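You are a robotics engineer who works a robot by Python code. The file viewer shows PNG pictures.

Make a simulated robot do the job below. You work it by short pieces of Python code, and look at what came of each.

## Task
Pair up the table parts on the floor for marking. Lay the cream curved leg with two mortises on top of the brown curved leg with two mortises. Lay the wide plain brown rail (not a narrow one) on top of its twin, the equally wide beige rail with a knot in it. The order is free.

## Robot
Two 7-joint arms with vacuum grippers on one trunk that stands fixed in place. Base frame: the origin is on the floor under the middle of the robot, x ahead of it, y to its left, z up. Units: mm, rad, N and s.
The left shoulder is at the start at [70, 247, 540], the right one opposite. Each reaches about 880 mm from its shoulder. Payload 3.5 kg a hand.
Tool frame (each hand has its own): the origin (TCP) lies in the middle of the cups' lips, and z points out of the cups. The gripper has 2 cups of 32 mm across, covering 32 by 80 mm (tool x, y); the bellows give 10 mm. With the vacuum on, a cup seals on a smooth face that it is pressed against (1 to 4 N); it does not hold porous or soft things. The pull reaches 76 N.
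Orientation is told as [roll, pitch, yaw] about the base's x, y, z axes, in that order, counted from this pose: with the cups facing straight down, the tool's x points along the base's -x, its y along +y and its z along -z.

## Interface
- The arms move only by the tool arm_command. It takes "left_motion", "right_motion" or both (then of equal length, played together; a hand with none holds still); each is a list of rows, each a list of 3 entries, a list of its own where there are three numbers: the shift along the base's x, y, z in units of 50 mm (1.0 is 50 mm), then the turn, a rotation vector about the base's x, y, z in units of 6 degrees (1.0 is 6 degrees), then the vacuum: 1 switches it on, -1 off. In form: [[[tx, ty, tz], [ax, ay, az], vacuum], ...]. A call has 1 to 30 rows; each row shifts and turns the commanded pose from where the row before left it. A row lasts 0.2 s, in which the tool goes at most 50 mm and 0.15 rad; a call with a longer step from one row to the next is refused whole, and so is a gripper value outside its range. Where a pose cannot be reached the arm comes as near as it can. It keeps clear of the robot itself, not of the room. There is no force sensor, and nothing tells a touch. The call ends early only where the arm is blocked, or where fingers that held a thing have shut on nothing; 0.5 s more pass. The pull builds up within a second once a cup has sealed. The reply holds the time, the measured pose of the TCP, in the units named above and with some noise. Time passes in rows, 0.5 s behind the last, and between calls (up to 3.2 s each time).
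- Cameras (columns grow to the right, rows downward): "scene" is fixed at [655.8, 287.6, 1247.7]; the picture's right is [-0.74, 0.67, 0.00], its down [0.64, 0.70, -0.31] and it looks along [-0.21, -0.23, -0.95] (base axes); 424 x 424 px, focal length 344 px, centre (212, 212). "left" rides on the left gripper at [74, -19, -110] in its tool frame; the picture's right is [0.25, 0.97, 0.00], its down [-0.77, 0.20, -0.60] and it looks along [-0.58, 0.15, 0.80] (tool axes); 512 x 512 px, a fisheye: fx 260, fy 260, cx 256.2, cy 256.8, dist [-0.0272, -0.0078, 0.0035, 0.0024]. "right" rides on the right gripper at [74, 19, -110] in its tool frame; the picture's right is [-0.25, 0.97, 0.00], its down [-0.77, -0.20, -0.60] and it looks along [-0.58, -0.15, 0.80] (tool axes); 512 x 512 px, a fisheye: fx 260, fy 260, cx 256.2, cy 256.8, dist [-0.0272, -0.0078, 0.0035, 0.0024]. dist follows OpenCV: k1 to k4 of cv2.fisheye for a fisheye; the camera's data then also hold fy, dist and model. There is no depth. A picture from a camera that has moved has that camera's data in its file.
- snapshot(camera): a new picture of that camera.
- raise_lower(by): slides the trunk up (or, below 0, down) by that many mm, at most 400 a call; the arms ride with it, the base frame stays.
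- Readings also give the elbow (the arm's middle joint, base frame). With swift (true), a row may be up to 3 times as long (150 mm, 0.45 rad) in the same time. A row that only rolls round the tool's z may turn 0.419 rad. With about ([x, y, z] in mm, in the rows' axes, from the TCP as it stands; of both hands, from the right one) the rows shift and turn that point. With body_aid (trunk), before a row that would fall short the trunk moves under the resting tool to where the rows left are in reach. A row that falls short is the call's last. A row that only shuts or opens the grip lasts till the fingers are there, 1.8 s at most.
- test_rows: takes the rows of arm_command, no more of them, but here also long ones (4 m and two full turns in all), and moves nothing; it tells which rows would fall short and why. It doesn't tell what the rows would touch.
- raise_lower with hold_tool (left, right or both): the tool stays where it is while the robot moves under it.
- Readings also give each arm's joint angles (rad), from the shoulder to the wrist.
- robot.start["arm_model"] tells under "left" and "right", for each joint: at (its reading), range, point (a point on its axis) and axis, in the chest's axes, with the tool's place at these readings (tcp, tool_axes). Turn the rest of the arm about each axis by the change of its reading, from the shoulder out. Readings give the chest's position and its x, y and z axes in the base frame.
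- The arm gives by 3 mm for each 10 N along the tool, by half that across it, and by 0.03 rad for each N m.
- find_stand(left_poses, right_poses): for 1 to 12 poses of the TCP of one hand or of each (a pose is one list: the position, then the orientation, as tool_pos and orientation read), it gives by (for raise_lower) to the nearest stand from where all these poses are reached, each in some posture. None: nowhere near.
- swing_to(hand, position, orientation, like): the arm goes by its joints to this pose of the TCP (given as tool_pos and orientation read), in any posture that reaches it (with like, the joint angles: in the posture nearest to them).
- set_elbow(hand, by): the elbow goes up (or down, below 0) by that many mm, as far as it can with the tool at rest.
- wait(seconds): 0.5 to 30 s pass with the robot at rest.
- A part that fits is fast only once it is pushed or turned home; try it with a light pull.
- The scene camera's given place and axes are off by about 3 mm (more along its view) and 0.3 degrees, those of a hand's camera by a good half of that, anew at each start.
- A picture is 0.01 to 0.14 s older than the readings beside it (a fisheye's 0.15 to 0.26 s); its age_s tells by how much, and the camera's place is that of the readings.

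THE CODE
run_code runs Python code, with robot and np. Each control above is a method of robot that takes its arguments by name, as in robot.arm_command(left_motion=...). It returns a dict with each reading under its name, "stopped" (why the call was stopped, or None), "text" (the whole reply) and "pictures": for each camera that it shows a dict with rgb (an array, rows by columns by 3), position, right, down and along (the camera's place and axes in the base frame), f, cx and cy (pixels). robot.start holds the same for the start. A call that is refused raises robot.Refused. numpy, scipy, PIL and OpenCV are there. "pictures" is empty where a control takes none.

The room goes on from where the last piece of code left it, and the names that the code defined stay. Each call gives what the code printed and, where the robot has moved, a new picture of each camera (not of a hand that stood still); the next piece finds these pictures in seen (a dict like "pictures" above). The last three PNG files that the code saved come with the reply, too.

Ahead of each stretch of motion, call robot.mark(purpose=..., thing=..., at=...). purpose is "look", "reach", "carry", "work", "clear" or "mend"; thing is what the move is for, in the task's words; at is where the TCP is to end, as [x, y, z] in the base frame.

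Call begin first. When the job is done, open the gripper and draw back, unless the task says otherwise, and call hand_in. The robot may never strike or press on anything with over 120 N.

Request:
begin()

```text
The code runs in /workdir/runs/start0.
time_s: 0.0
left_tool_pos: [326.1, 323.4, 234.1]
left_orientation: [0.001, 0.0, -0.001]
left_joint angles: [2.335, 0.234, -0.18, 2.456, 0.03, 0.147, -0.288]
left_elbow: [340.5, 335.5, 760.9]
right_tool_pos: [516.7, -62.0, 268.2]
right_orientation: [-0.002, -0.002, -0.001]
right_joint angles: [2.183, -0.084, 0.543, 1.742, 0.44, -0.457, 0.19]
right_elbow: [377.7, -202.8, 720.2]
trunk travel left (down, up): [-36.0, 804.0]
chest position: [1.2, -0.1, 539.1]
chest axes: [[1.0, 0.0, -0.0002], [0.0, 1.0, -0.0001], [0.0002, 0.0001, 1.0]]
at 0 s; pictures: scene, right, left
```

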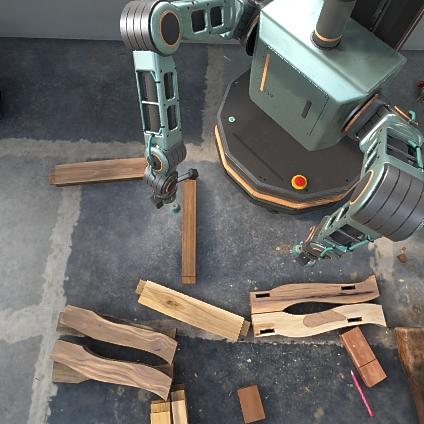

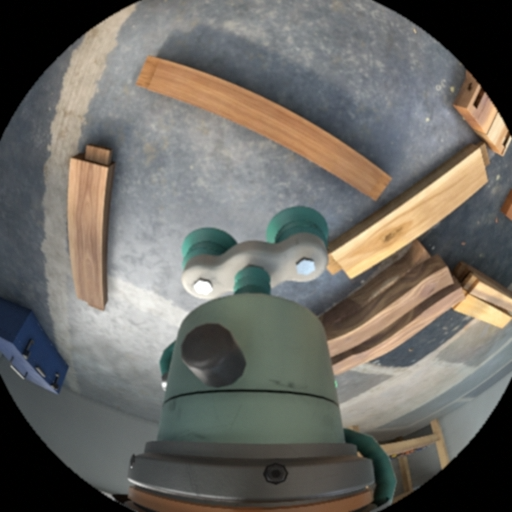

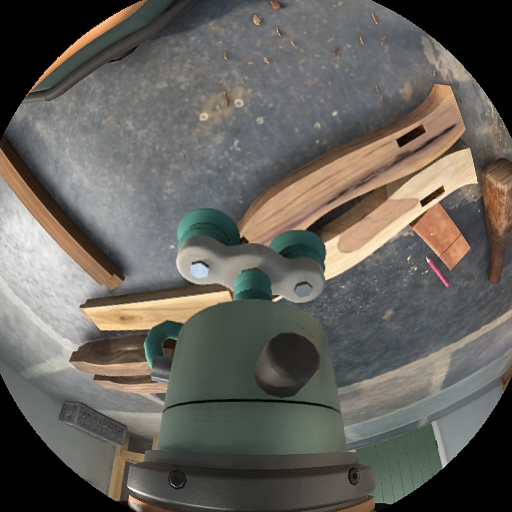

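```python
from PIL import Image
import cv2, json
S=robot.start
print(S.keys())
for k,v in S['pictures'].items():
    print(k,{a:(b if a!='rgb' else b.shape) for a,b in v.items()})
print(S['arm_model'])
for k in ['scene','left','right']:
    Image.fromarray(S['pictures'][k]['rgb']).resize((1272,1272),Image.BICUBIC).save(f'{k}0.png')
```

```text
dict_keys(['stopped', 'text', 'time_s', 'left_tool_pos', 'left_orientation', 'left_joint angles', 'left_elbow', 'right_tool_pos', 'right_orientation', 'right_joint angles', 'right_elbow', 'trunk travel left (down, up)', 'chest position', 'chest axes', 'pictures', 'arm_model'])
scene {'position': array([ 655.8,  287.6, 1247.7]), 'right': array([-0.7382,  0.6746,  0.    ]), 'down': array([ 0.6407,  0.701 , -0.3133]), 'along': array([-0.2114, -0.2313, -0.9497]), 'f': 344.4, 'cx': 212.0, 'cy': 212.0, 'age_s': 0.084, 'rgb': (424, 424, 3)}
right {'position': array([444.1, -42.9, 379.1]), 'right': array([ 2.518e-01,  9.678e-01, -6.000e-04]), 'down': array([ 0.7718, -0.2004,  0.6034]), 'along': array([ 0.5838, -0.1524, -0.7974]), 'f': 260.0, 'cx': 256.2, 'cy': 256.8, 'fy': 260.0, 'dist': array([-0.0272, -0.0078,  0.0035,  0.0024]), 'model': 'fisheye', 'age_s': 0.219, 'rgb': (512, 512, 3)}
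left {'position': array([252.2, 302. , 344.4]), 'right': array([-0.2518,  0.9678, -0.0014]), 'down': array([0.7713, 0.2015, 0.6037]), 'along': array([ 0.5844,  0.1509, -0.7973]), 'f': 260.0, 'cx': 256.2, 'cy': 256.8, 'fy': 260.0, 'dist': array([-0.0272, -0.0078,  0.0035,  0.0024]), 'model': 'fisheye', 'age_s': 0.19, 'rgb': (512, 512, 3)}
{'left': {'at': [2.3349, 0.23422, -0.17925, 2.4562, 0.02967, 0.14661, -0.28815], 'range': [[-1.15192, 2.96706], [-0.40143, 2.56563], [-2.56563, 2.56563], [0.03491, 2.51327], [-1.46608, 1.46608], [-2.00713, 2.00713], [-3.00197, 3.00197]], 'point': [[69.9, 174.1, 0.1], [69.9, 246.7, 0.1], [145.2, 271.5, 72.3], [341.0, 334.9, 217.6], [336.8, 325.8, -40.1], [325.9, 322.6, -117.0], [326.0, 322.6, -172.0]], 'axis': [[0.0, -1.0, -0.0001], [-0.6921, -0.0001, 0.7218], [-0.7021, -0.2319, -0.6732], [-0.2881, 0.9571, -0.0292], [0.9485, 0.2811, -0.1459], [0.2841, -0.9588, -0.0001], [-0.0002, -0.0001, 1.0]], 'slides': [False, False, False, False, False, False, False], 'tcp': [326.0, 322.6, -307.0], 'tool_axes': [[-1.0, 0.0, -0.0002], [0.0, 1.0, 0.0001], [0.0002, 0.0001, -1.0]]}, 'right': {'at': [2.18358, -0.08395, 0.54332, 1.74184, 0.4393, -0.45693, 0.19094], 'range': [[-1.15192, 2.96706], [-0.40143, 2.56563], [-2.56563, 2.56563], [0.03491, 2.51327], [-1.46608, 1.46608], [-2.00713, 2.00713], [-3.00197, 3.00197]], 'point': [[69.9, -174.3, 0.1], [69.9, -246.8, 0.1], [157.3, -237.8, 61.5], [375.3, -200.8, 182.3], [482.5, -69.2, -11.9], [516.1, -62.7, -81.6], [516.1, -62.7, -136.6]], 'axis': [[0.0, -1.0, -0.0001], [0.5753, 0.0001, -0.818], [0.8151, 0.0838, 0.5732], [-0.3561, 0.853, 0.3817], [-0.881, -0.1703, -0.4415], [0.1898, -0.9818, -0.0001], [0.0002, 0.0001, -1.0]], 'slides': [False, False, False, False, False, False, False], 'tcp': [516.2, -62.6, -271.6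], 'tool_axes': [[-1.0, 0.0, -0.0002], [0.0, 1.0, 0.0001], [0.0002, 0.0001, -1.0]]}}
at 0 s; pictures: scene0.png, left0.png, right0.png
```

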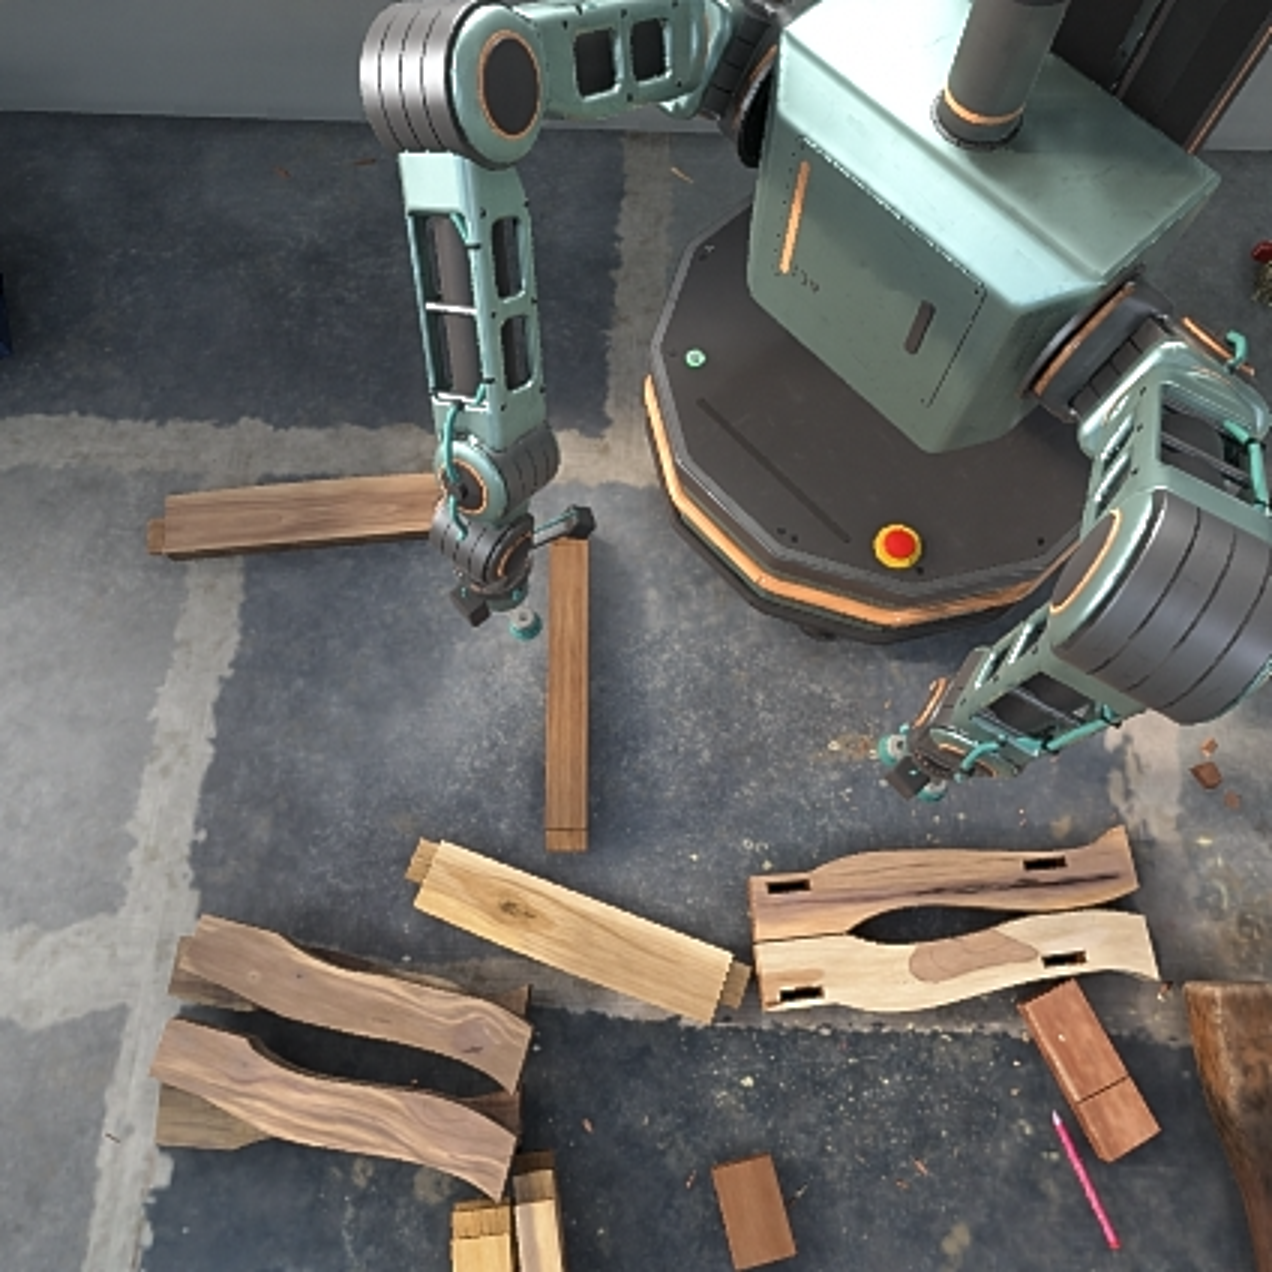

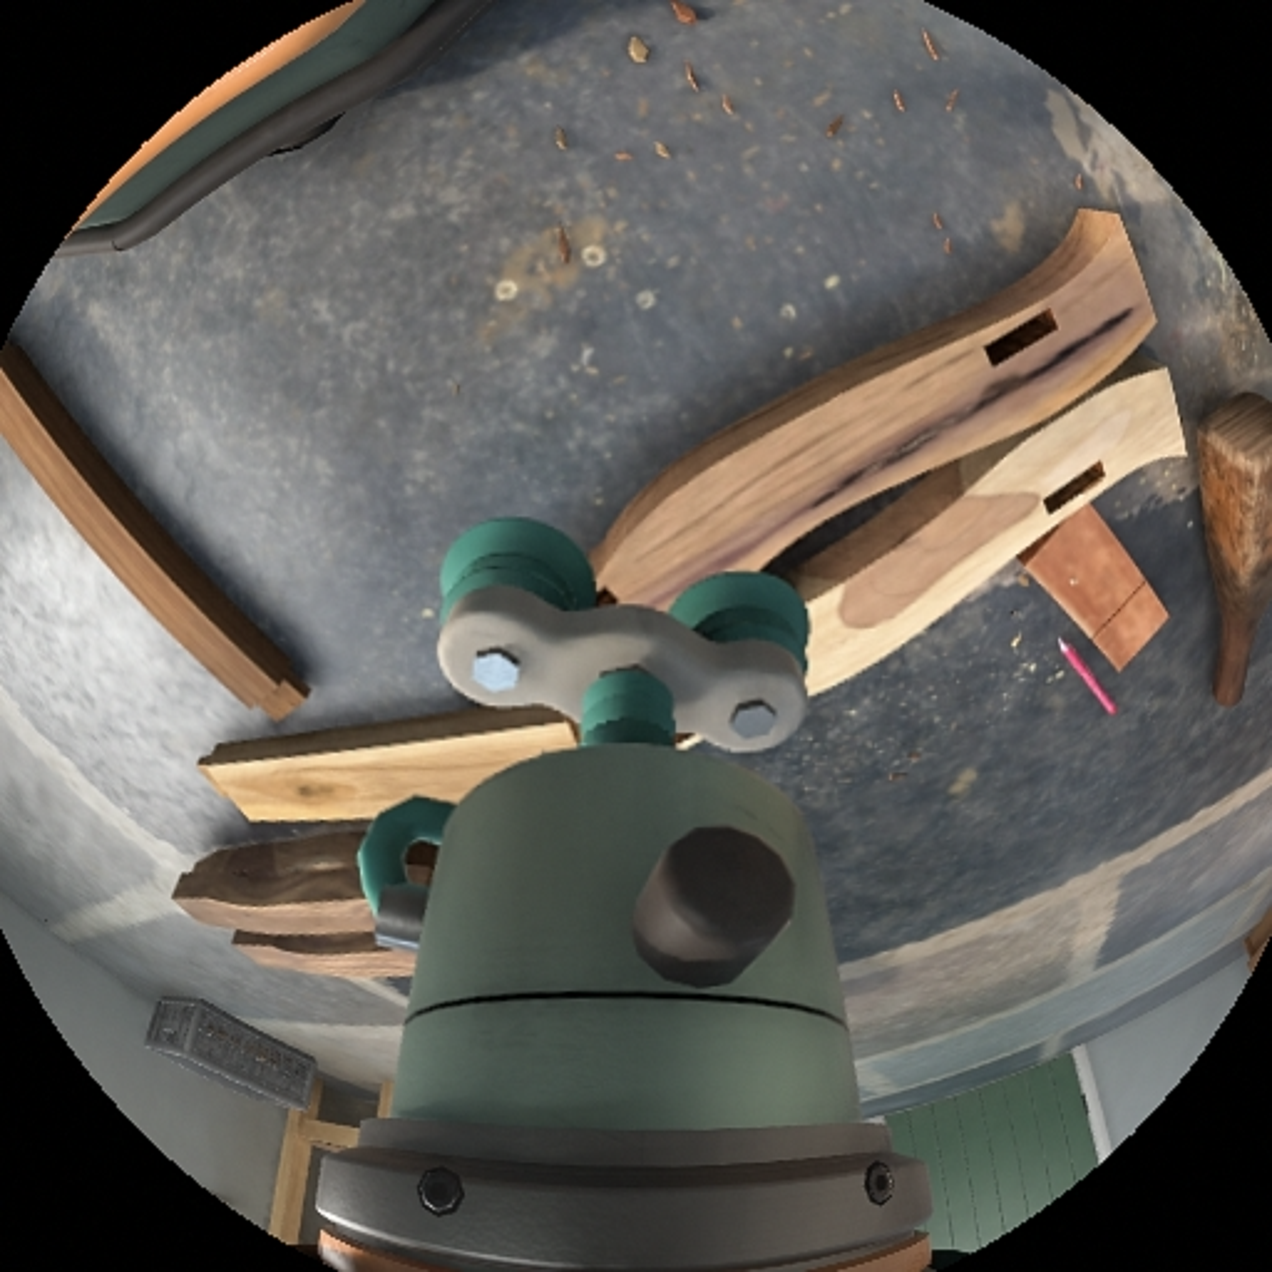

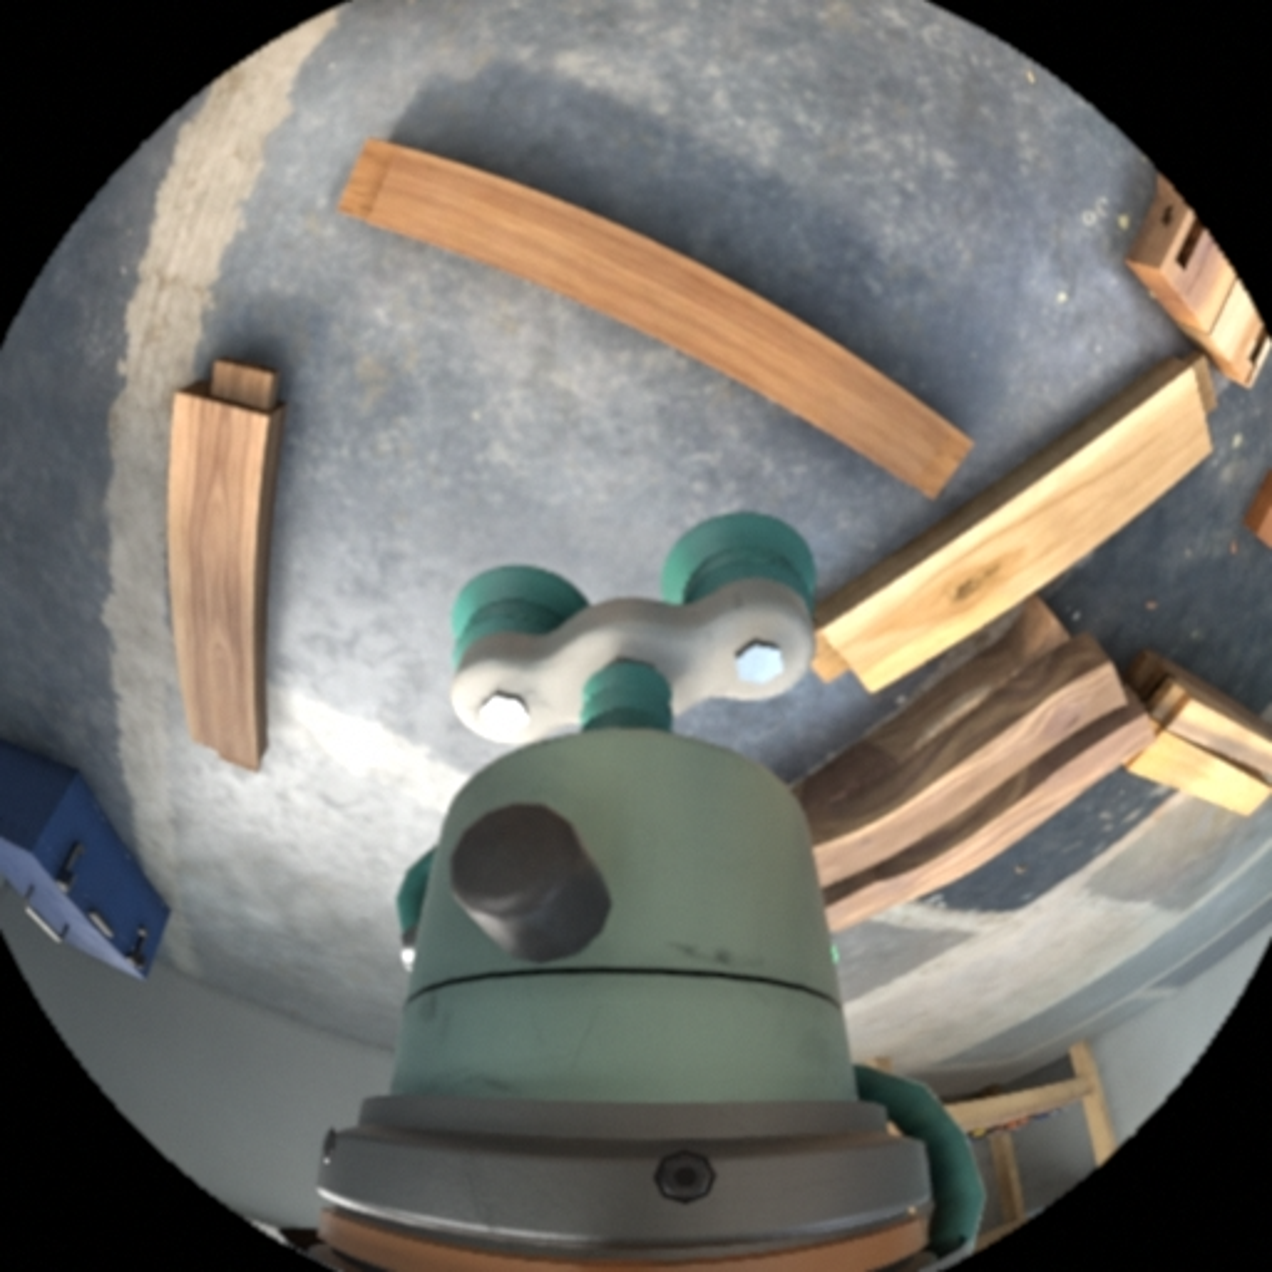

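```python
def ray(cam,u,v):
    u=np.asarray(u,float);v=np.asarray(v,float)
    x=(u-cam['cx'])/cam['f']; y=(v-cam['cy'])/cam.get('fy',cam['f'])
    if cam.get('model')=='fisheye':
        td=np.hypot(x,y); k=cam['dist']; t=td.copy()
        for _ in range(20):
            f=t*(1+k[0]*t**2+k[1]*t**4+k[2]*t**6+k[3]*t**8)-td
            df=1+3*k[0]*t**2+5*k[1]*t**4+7*k[2]*t**6+9*k[3]*t**8
            t=t-f/df
        s=np.sin(t)/np.maximum(td,1e-9)
        d=np.stack([x*s,y*s,np.cos(t)],-1)
    else:
        d=np.stack([x,y,np.ones_like(x)],-1); d/=np.linalg.norm(d,axis=-1,keepdims=True)
    R=np.stack([cam['right'],cam['down'],cam['along']],0)
    return d@R
def proj(cam,P):
    P=np.asarray(P,float)-cam['position']
    R=np.stack([cam['right'],cam['down'],cam['along']],0)
    c=P@R.T
    if cam.get('model')=='fisheye':
        r=np.hypot(c[...,0],c[...,1]); t=np.arctan2(r,c[...,2]); k=cam['dist']
        td=t*(1+k[0]*t**2+k[1]*t**4+k[2]*t**6+k[3]*t**8)
        s=td/np.maximum(r,1e-9)
        return np.stack([cam['cx']+cam['f']*c[...,0]*s,cam['cy']+cam['fy']*c[...,1]*s],-1)
    return np.stack([cam['cx']+cam['f']*c[...,0]/c[...,2],cam['cy']+cam['f']*c[...,1]/c[...,2]],-1)
def onz(cam,u,v,z):
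    d=ray(cam,u,v); t=(z-cam['position'][2])/d[...,2]
    return cam['position']+d*t[...,None]
def tri(obs):
    A=np.zeros((3,3));b=np.zeros(3)
    for cam,u,v in obs:
        d=ray(cam,u,v); M=np.eye(3)-np.outer(d,d); A+=M; b+=M@cam['position']
    P=np.linalg.solve(A,b)
    return P,[round(float(np.linalg.norm(np.cross(P-c['position'],ray(c,u,v)))),1) for c,u,v in obs]
PIXOFF=0.5  # continuous coordinate of the centre of pixel 0 (assumed)
def ortho(cam,x0,x1,y0,y1,z,s=2.0,grid=50):
    # picture: up = +x, left = +y
    xs=x1-(np.arange(int((x1-x0)*s))+.5)/s; ys=y1-(np.arange(int((y1-y0)*s))+.5)/s
    X,Y=np.meshgrid(xs,ys,indexing='ij')
    uv=proj(cam,np.stack([X,Y,np.full_like(X,z)],-1)).astype(np.float32)-PIXOFF
    im=cv2.remap(cam['rgb'],uv[...,0],uv[...,1],cv2.INTER_CUBIC)
    if grid:
        ov=im.copy()
        for x in np.arange(np.ceil(x0/grid)*grid,x1,grid):
            r=int((x1-x)*s); cv2.line(ov,(0,r),(im.shape[1],r),(0,255,255),1)
        for y in np.arange(np.ceil(y0/grid)*grid,y1,grid):
            c=int((y1-y)*s); cv2.line(ov,(c,0),(c,im.shape[0]),(0,255,255),1)
        im=cv2.addWeighted(im,.75,ov,.25,0)
        for x in np.arange(np.ceil(x0/grid)*grid,x1,grid):
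            cv2.putText(im,str(int(x)),(2,int((x1-x)*s)-2),0,.45,(255,255,0),1)
        for y in np.arange(np.ceil(y0/grid)*grid,y1,grid):
            cv2.putText(im,str(int(y)),(int((y1-y)*s)+2,12),0,.45,(255,255,0),1)
    return im
def crop(cam,u0,u1,v0,v1,s=8,step=10):
    im=cv2.resize(cam['rgb'][v0:v1,u0:u1],None,fx=s,fy=s,interpolation=cv2.INTER_CUBIC)
    for u in range(int(np.ceil(u0/step)*step),u1,step):
        c=(u-u0)*s; cv2.line(im,(c,0),(c,8),(0,255,255),1); cv2.putText(im,str(u),(c+2,20),0,.4,(0,255,255),1)
    for v in range(int(np.ceil(v0/step)*step),v1,step):
        r=(v-v0)*s; cv2.line(im,(0,r),(8,r),(0,255,255),1); cv2.putText(im,str(v),(10,r+4),0,.4,(0,255,255),1)
    return im
def save(n,im): Image.fromarray(im).save(n+'.png')
def avgsnap(name,n=6):
    ps=[robot.snapshot(camera=name)['pictures'][name] for _ in range(n)]
    c=dict(ps[-1]); c['rgb']=np.mean([p['rgb'].astype(float) for p in ps],0).round().astype(np.uint8)
    for k in ['position','right','down','along']: c[k]=np.mean([p[k] for p in ps],0)
    return c
sc0=avgsnap('scene'); L0=avgsnap('left'); R0=avgsnap('right')
save('o_scene',ortho(sc0,100,1100,-750,750,30,s=1.0,grid=100))
save('o_left',ortho(L0,150,750,50,750,45,s=2))
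save('o_right',ortho(R0,200,900,-700,350,30,s=1.4))
```

```text
at 0 s; pictures: o_scene.png, o_left.png, o_right.png
```

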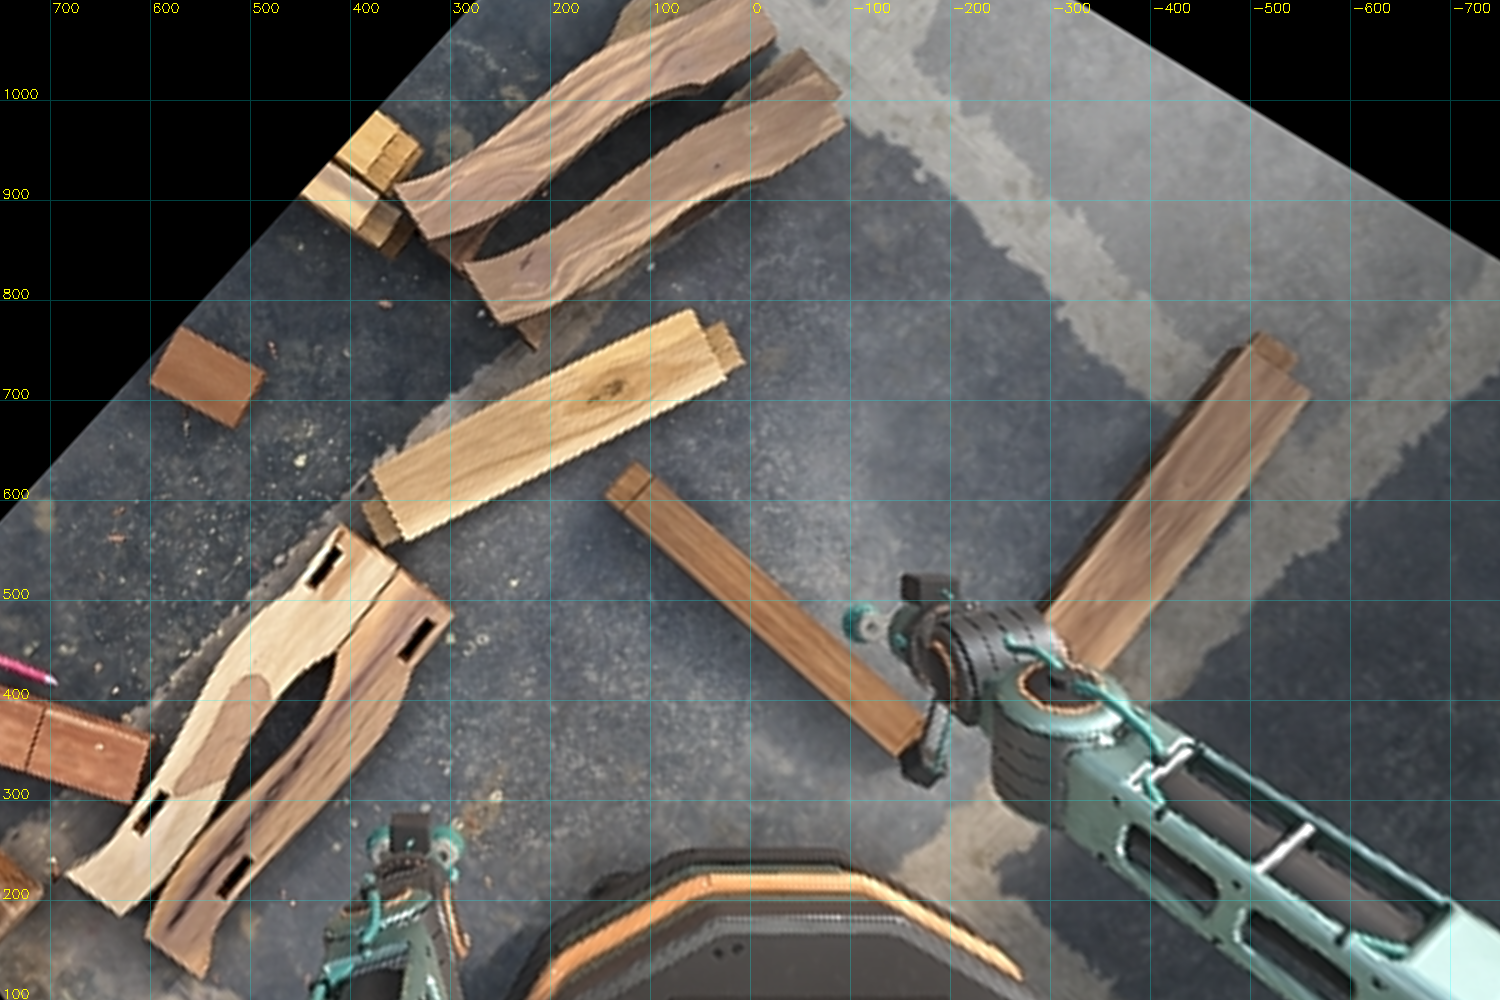

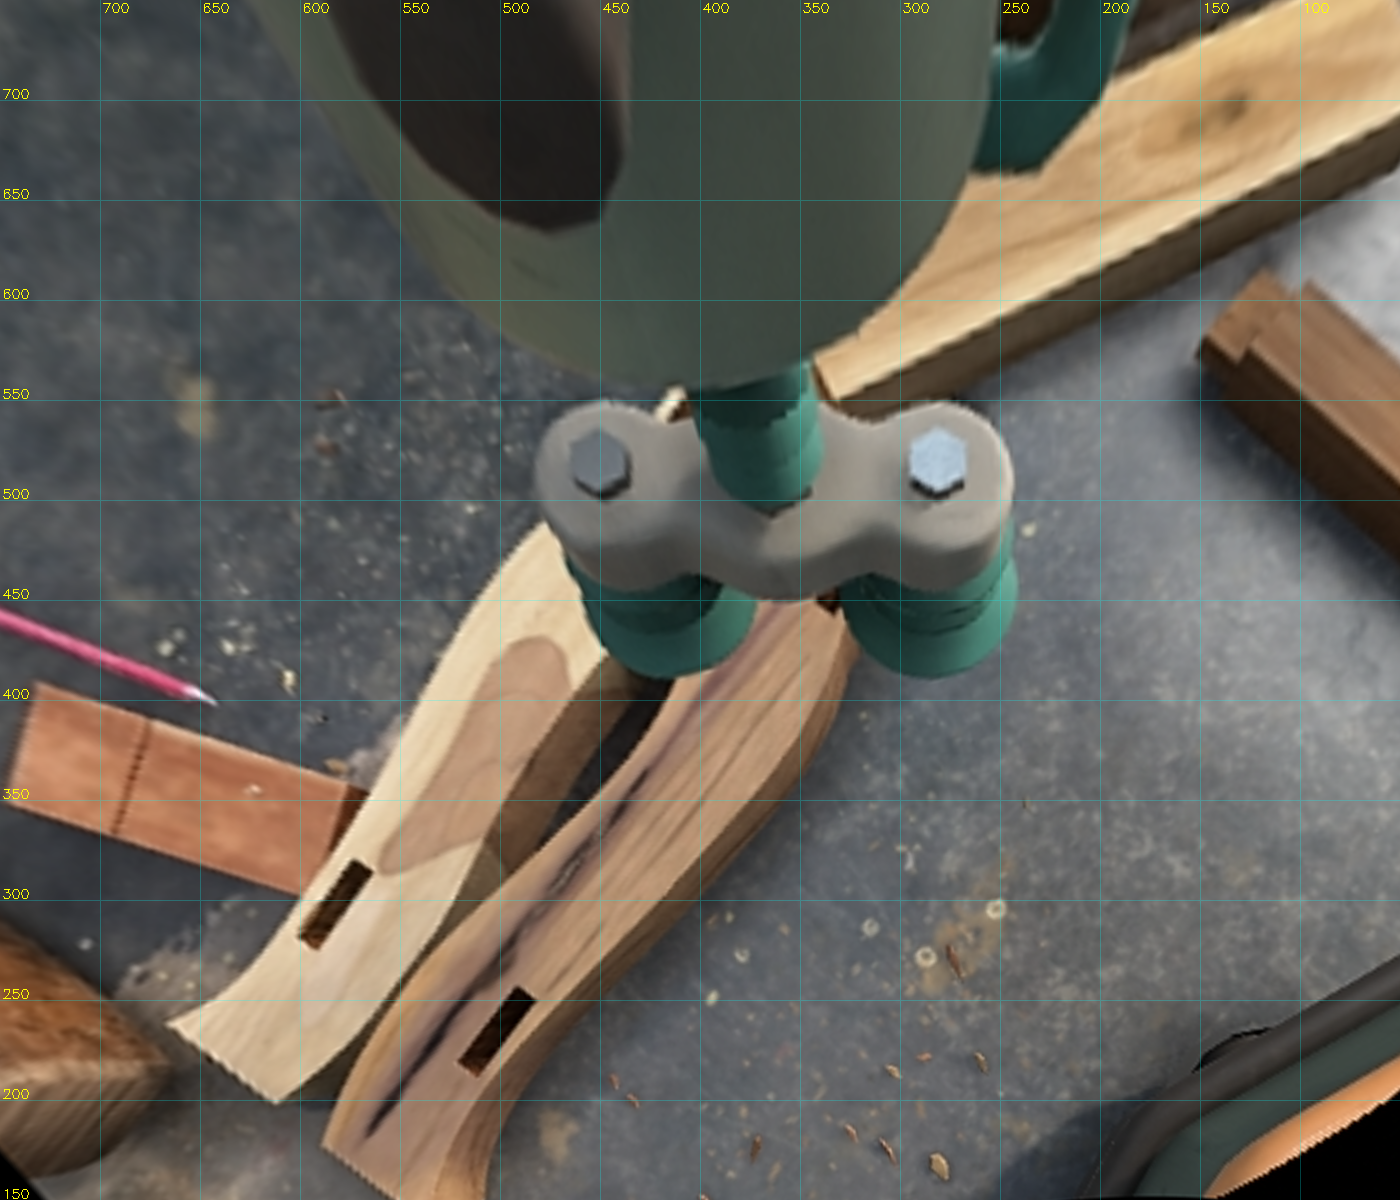

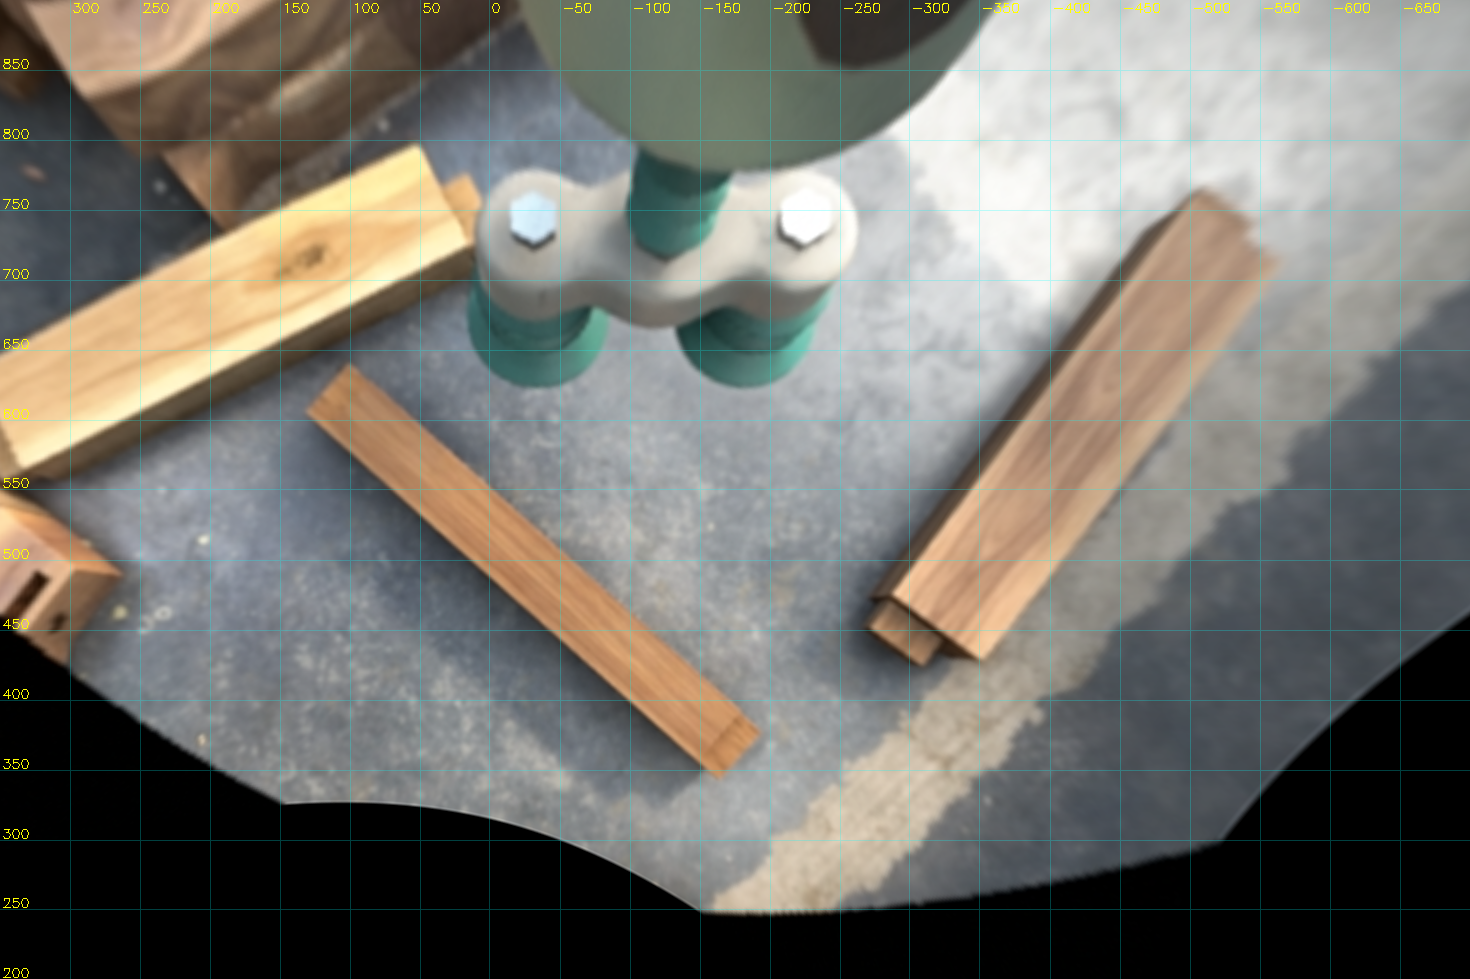

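```python
save('c1',crop(sc0,240,400,260,350,s=9))
save('c2',crop(L0,230,500,70,300,s=5))
save('c3',crop(sc0,125,265,265,355,s=9))
```

```text
at 0 s; pictures: c1.png, c2.png, c3.png
```

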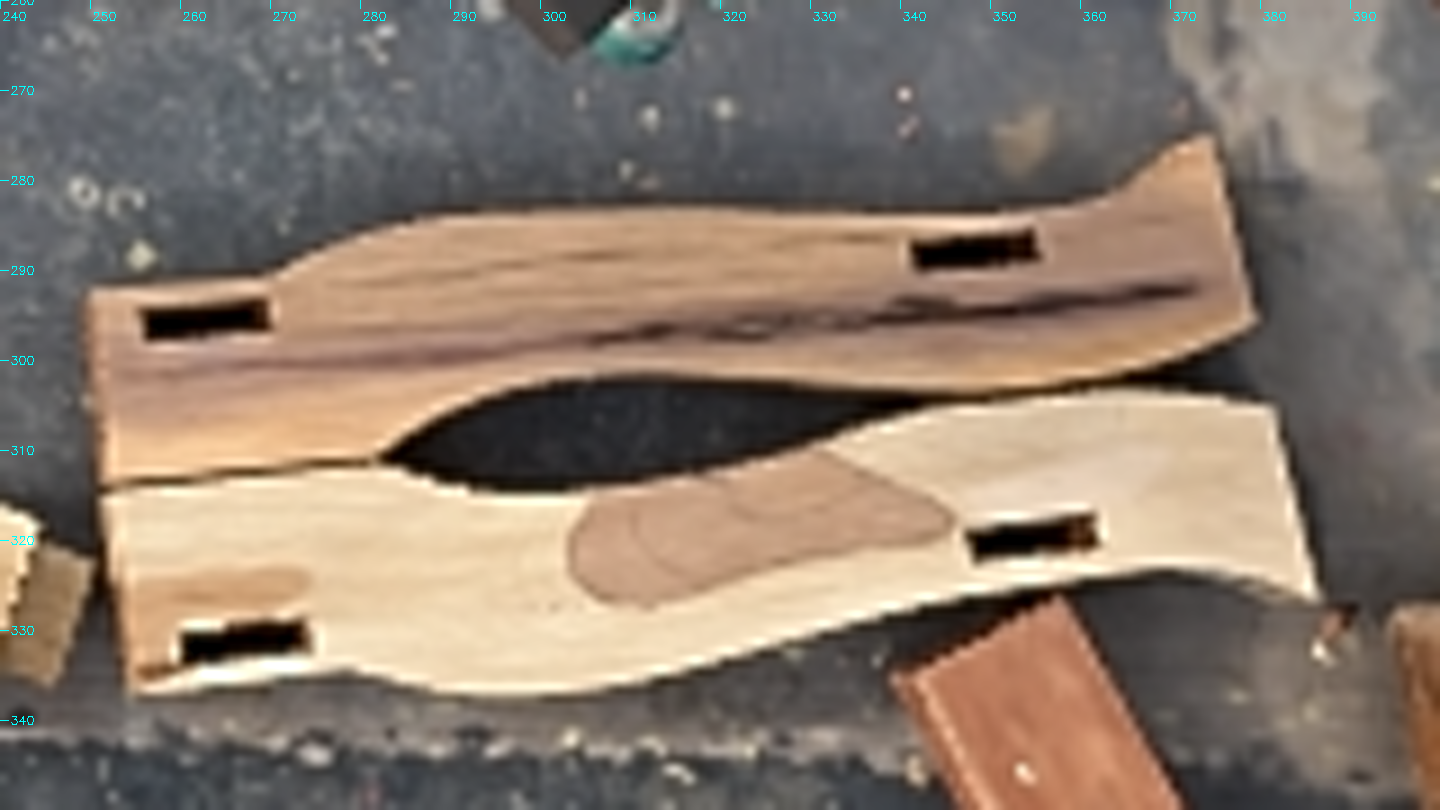

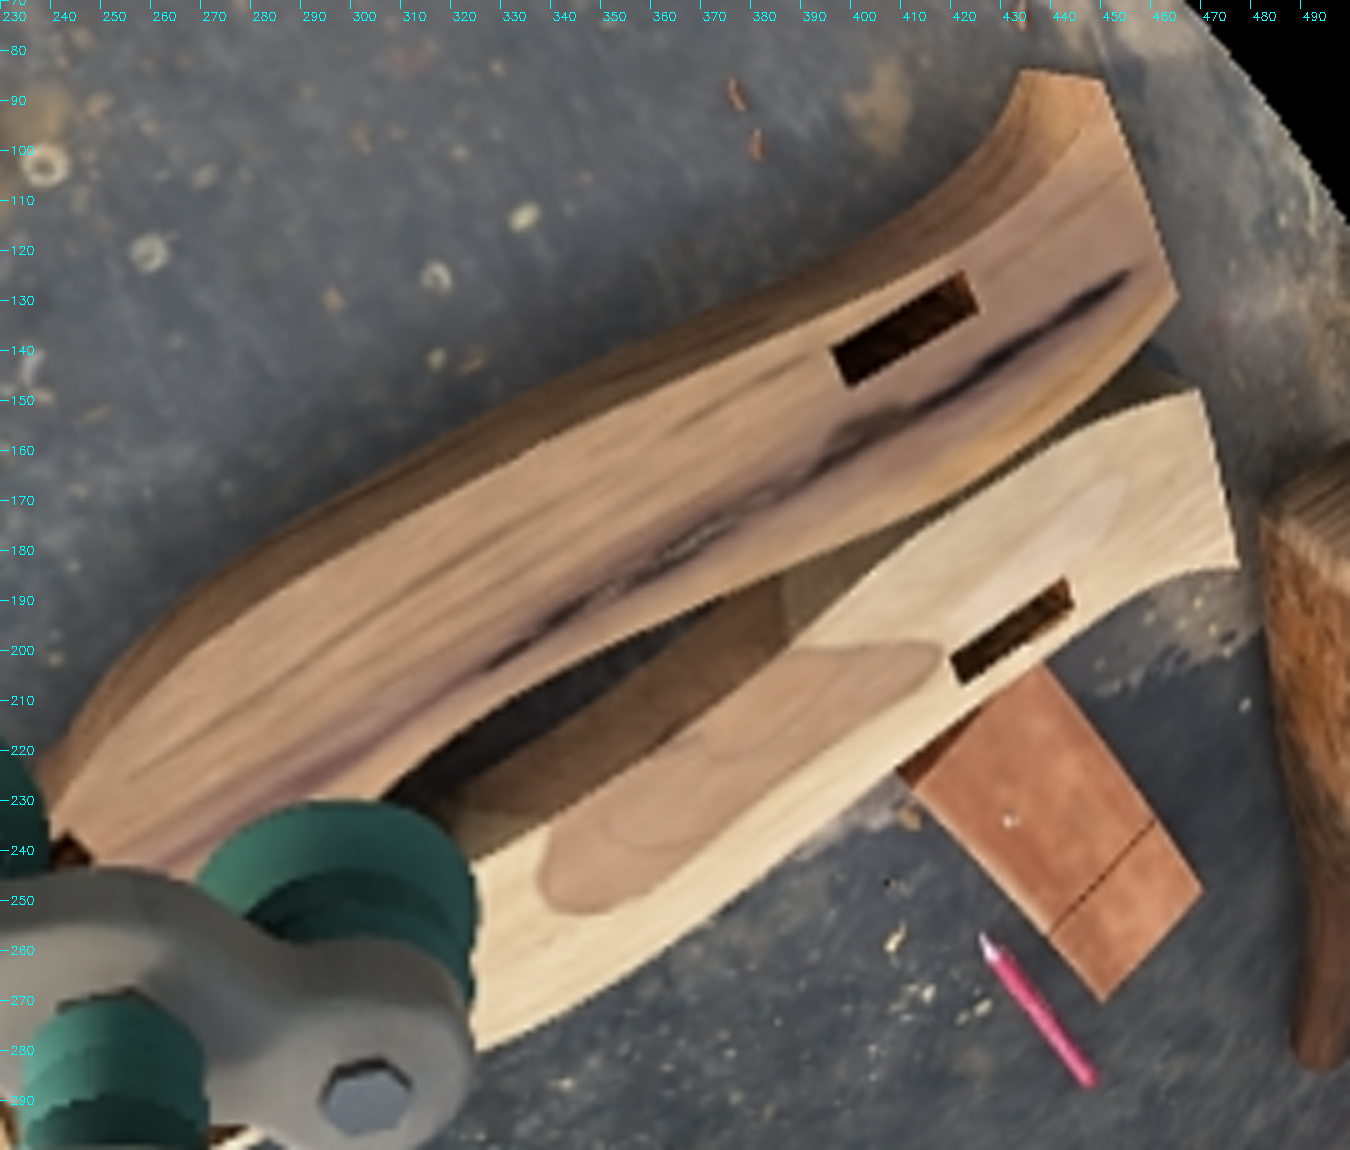

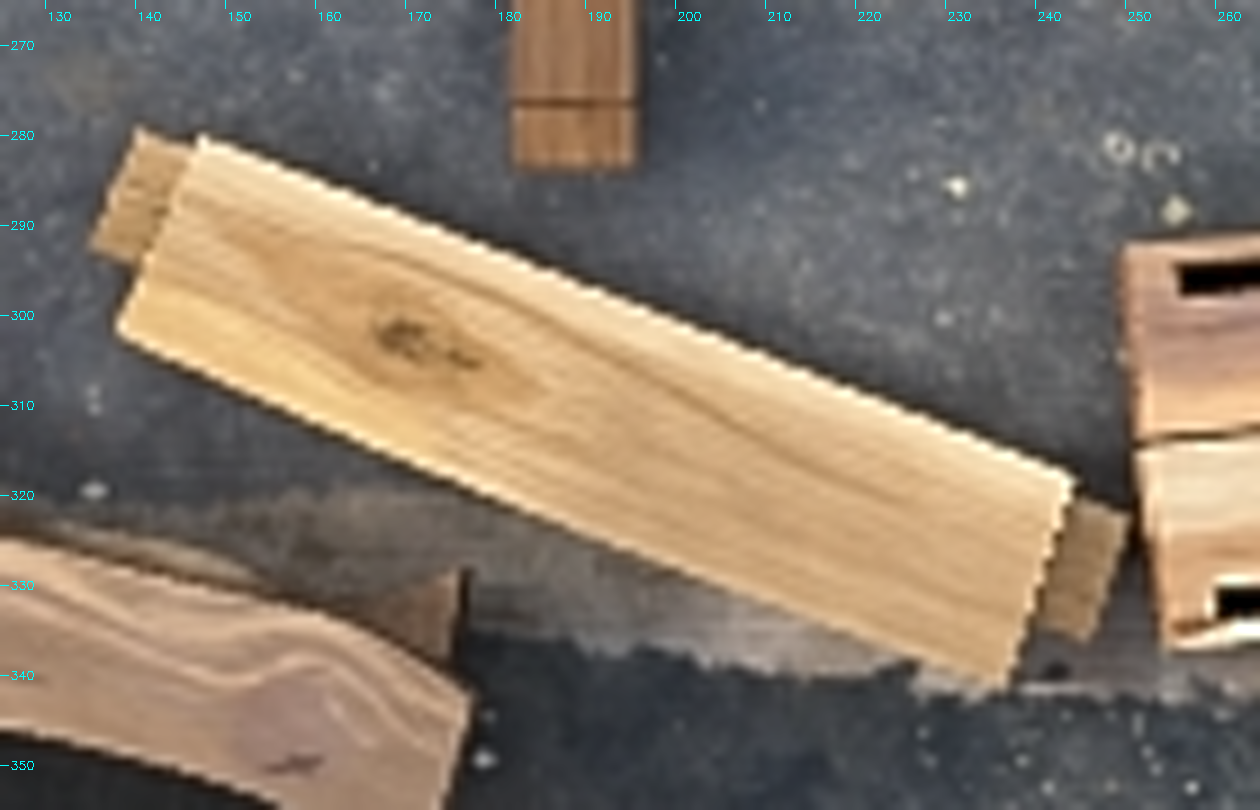

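```python
save('c1',crop(sc0,40,210,145,200,s=8))
save('c2',crop(R0,50,140,130,325,s=7))
save('c3',crop(R0,315,512,60,290,s=6))
```

```text
at 0 s; pictures: c1.png, c2.png, c3.png
```

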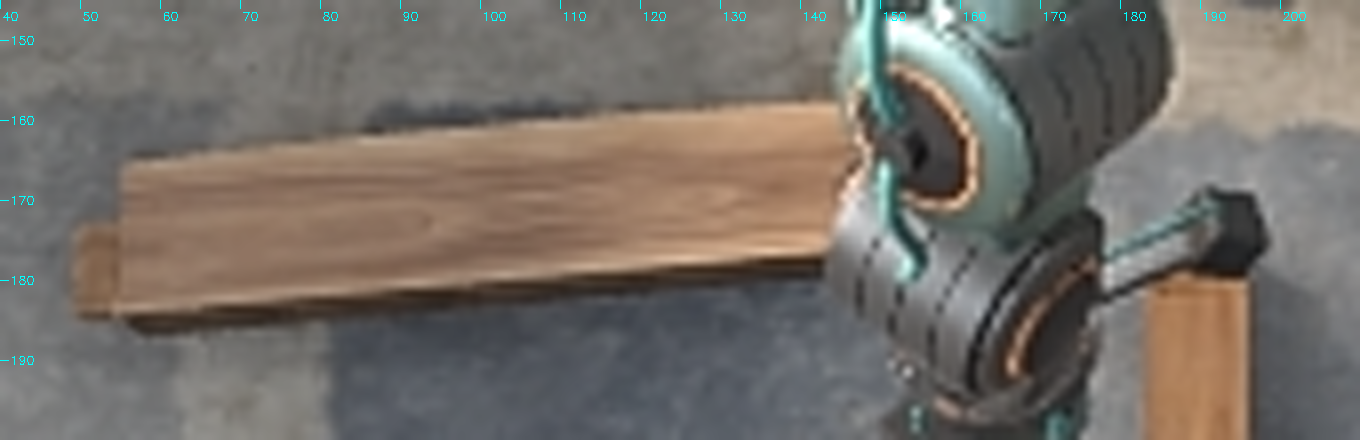

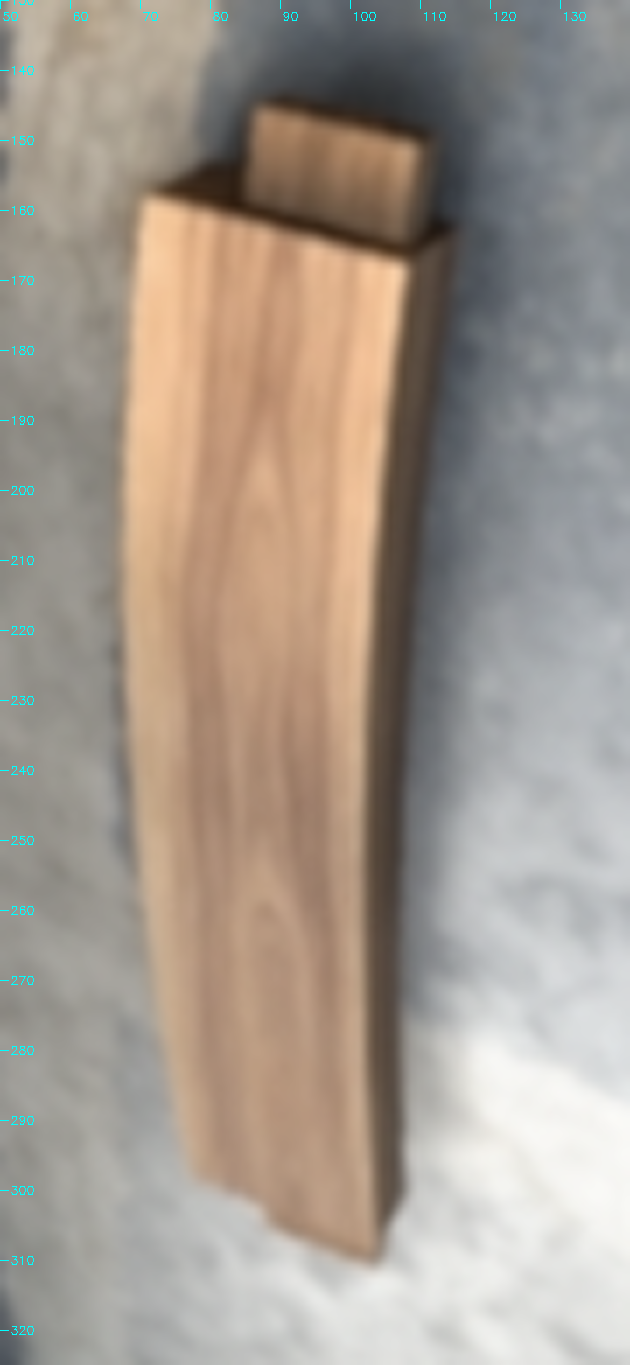

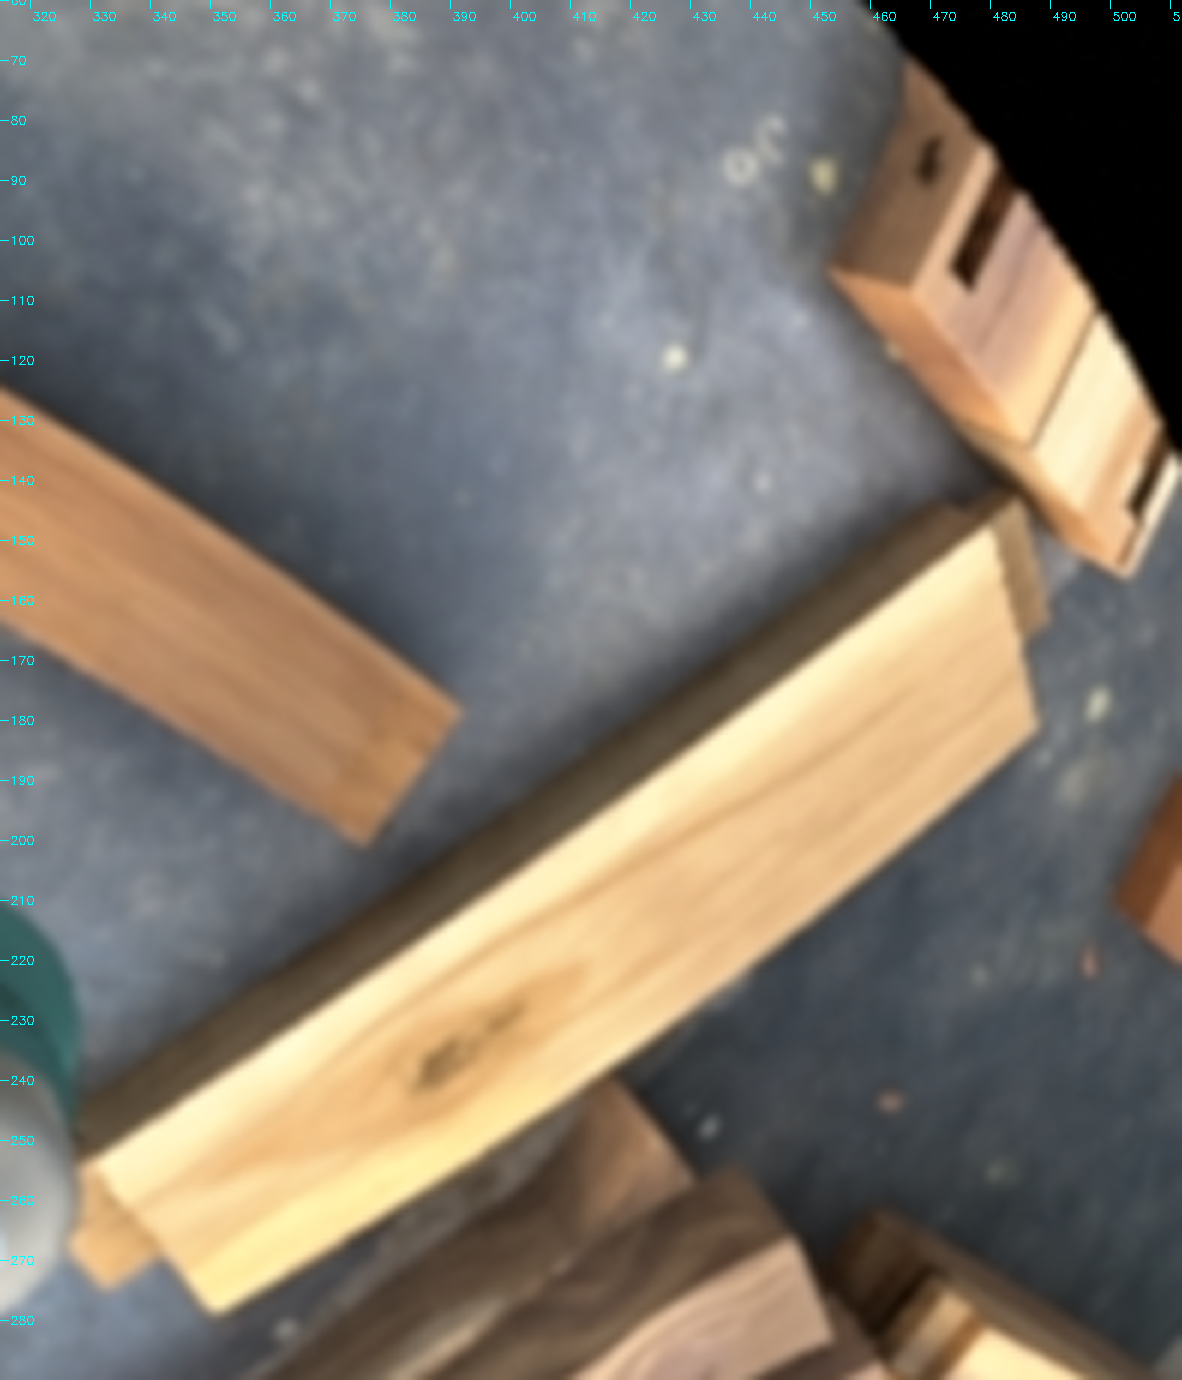

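```python
A=lambda x,y:(sc0,240+x/9,260+y/9)
B=lambda x,y:(L0,230+x/5,70+y/5)
C=lambda x,y:(sc0,125+x/9,265+y/9)
D=lambda x,y:(sc0,40+x/8,145+y/8)
E=lambda x,y:(R0,50+x/7,130+y/7)
F=lambda x,y:(R0,315+x/6,60+y/6)
G=lambda x,y:(L0,x*512/1272,y*512/1272)
pts={
'brownleg toe':[A(1212,134),B(1103,81)],
'brownleg heel':[A(1257,320),B(1179,295)],
'cream heel':[A(1274,406),B(1199,391)],
'cream toe':[A(1319,602),B(1240,568)],
'brown mort low':[A(975,250),B(905,329)],
'cream mort low':[A(1033,537),B(1012,632)],
'brown top out':[A(90,290),F(915,291)],
'brown/cream top in':[A(106,490),F(1031,447)],
'cream top out':[A(135,696),F(1128,576)],
'beige 1':[C(201,135),F(98,1165),G(204,766)],
'beige 2':[C(115,329),F(215,1316),G(250,822)],
'beige 3':[C(1076,480),F(993,527),G(566,724)],
'beige 4':[C(1005,692),F(1039,727)],
'knot':[C(400,338),F(440,1068),G(309,791)],
'brail far r':[D(121,163),E(192,1177)],
'brail far l':[D(115,314),E(378,1255)],
'floor dot':[C(958,186),F(675,357),G(428,612)],
'floor ring':[C(1119,148),F(740,166)],
'floor dot2':[A(904,94),B(524,217)],
'floor ring2':[A(723,108),B(149,252)],
}
for k,o in pts.items():
    P,e=tri(o); print(k,P.round(1),e)
for z in (26,30,34):
    print(z,[onz(*p,z).round(1)[:2] for p in (E(141,194),E(411,261),E(192,1177),E(378,1255))])
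print('floor corner',onz(*E(459,230),0),onz(*E(408,1192),0))
print('leg floor corner',onz(*F(828,271),0),onz(*B(1021,70),0))
for z in (40,45,50): print(z,onz(*F(915,291),z),onz(*B(1103,81),z))
```

```text
brownleg toe [124.9 547.7  30. ] [4.5, 4.5]
brownleg heel [168.9 603.   32.8] [4.7, 4.7]
cream heel [190.8 626.3  34.9] [5.6, 5.6]
cream toe [233.3 681.7  36. ] [4.8, 4.8]
brown mort low [229.5 510.9  35.4] [5.5, 5.5]
cream mort low [294.8 593.1  37.8] [5.9, 5.9]
brown top out [489.3 294.2  35.7] [3.8, 3.8]
brown/cream top in [535.5 350.7  33.8] [3.3, 3.3]
cream top out [578.4 409.7  34.4] [3.1, 3.1]
beige 1 [721.   19.1  34. ] [5.0, 3.5, 2.1]
beige 2 [791.6  53.9  34.2] [4.9, 3.9, 1.3]
beige 3 [562.8 337.7  31.6] [7.8, 3.6, 4.9]
beige 4 [633.9 378.8  24.9] [4.4, 4.4]
knot [715.3 129.3  29.9] [5.1, 4.4, 1.0]
brail far r [ 707.7 -557.9   35.2] [1.3, 1.4]
brail far l [ 754.1 -493.5   37. ] [0.3, 0.3]
floor dot [5.172e+02 2.289e+02 3.000e-01] [6.8, 4.3, 3.3]
floor ring [459.2 265.7  -9.3] [4.8, 4.8]
floor dot2 [236.3 415.8  86. ] [36.3, 36.3]
floor ring2 [282.2 356.3 132.8] [45.8, 45.8]
26 [array([ 427.1, -355.8]), array([ 475.6, -288.8]), array([ 715.6, -570.3]), array([ 764.3, -507.8])]
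30 [array([ 427.3, -352.3]), array([ 475.3, -286. ]), array([ 712.5, -564.3]), array([ 760.7, -502.5])]
34 [array([ 427.5, -348.7]), array([ 474.9, -283.2]), array([ 709.4, -558.4]), array([ 757. , -497.3])]
floor corner [ 476.25553649 -290.26602888    0.        ] [ 760.12645497 -502.50454134    0.        ]
leg floor corner [493.43766055 288.93375095   0.        ] [133.95349701 538.38694003   0.        ]
40 [492.26612059 288.7396291   40.        ] [133.6583158  538.58718561  40.        ]
45 [491.55591534 283.84963162  45.        ] [135.60545253 534.70106232  45.        ]
50 [490.84571008 278.95963414  50.        ] [137.55258926 530.81493904  50.        ]
at 0 s; pictures: none, as the robot has not moved
```

```python
save('c1',ortho(sc0,120,720,100,750,0,s=2))
save('c2',ortho(L0,120,720,100,750,0,s=2))
save('c3',np.vstack([ortho(sc0,300,850,-600,450,0,s=1.3),ortho(R0,300,850,-600,450,0,s=1.3)]))
```

```text
at 0 s; pictures: c1.png, c2.png, c3.png
```

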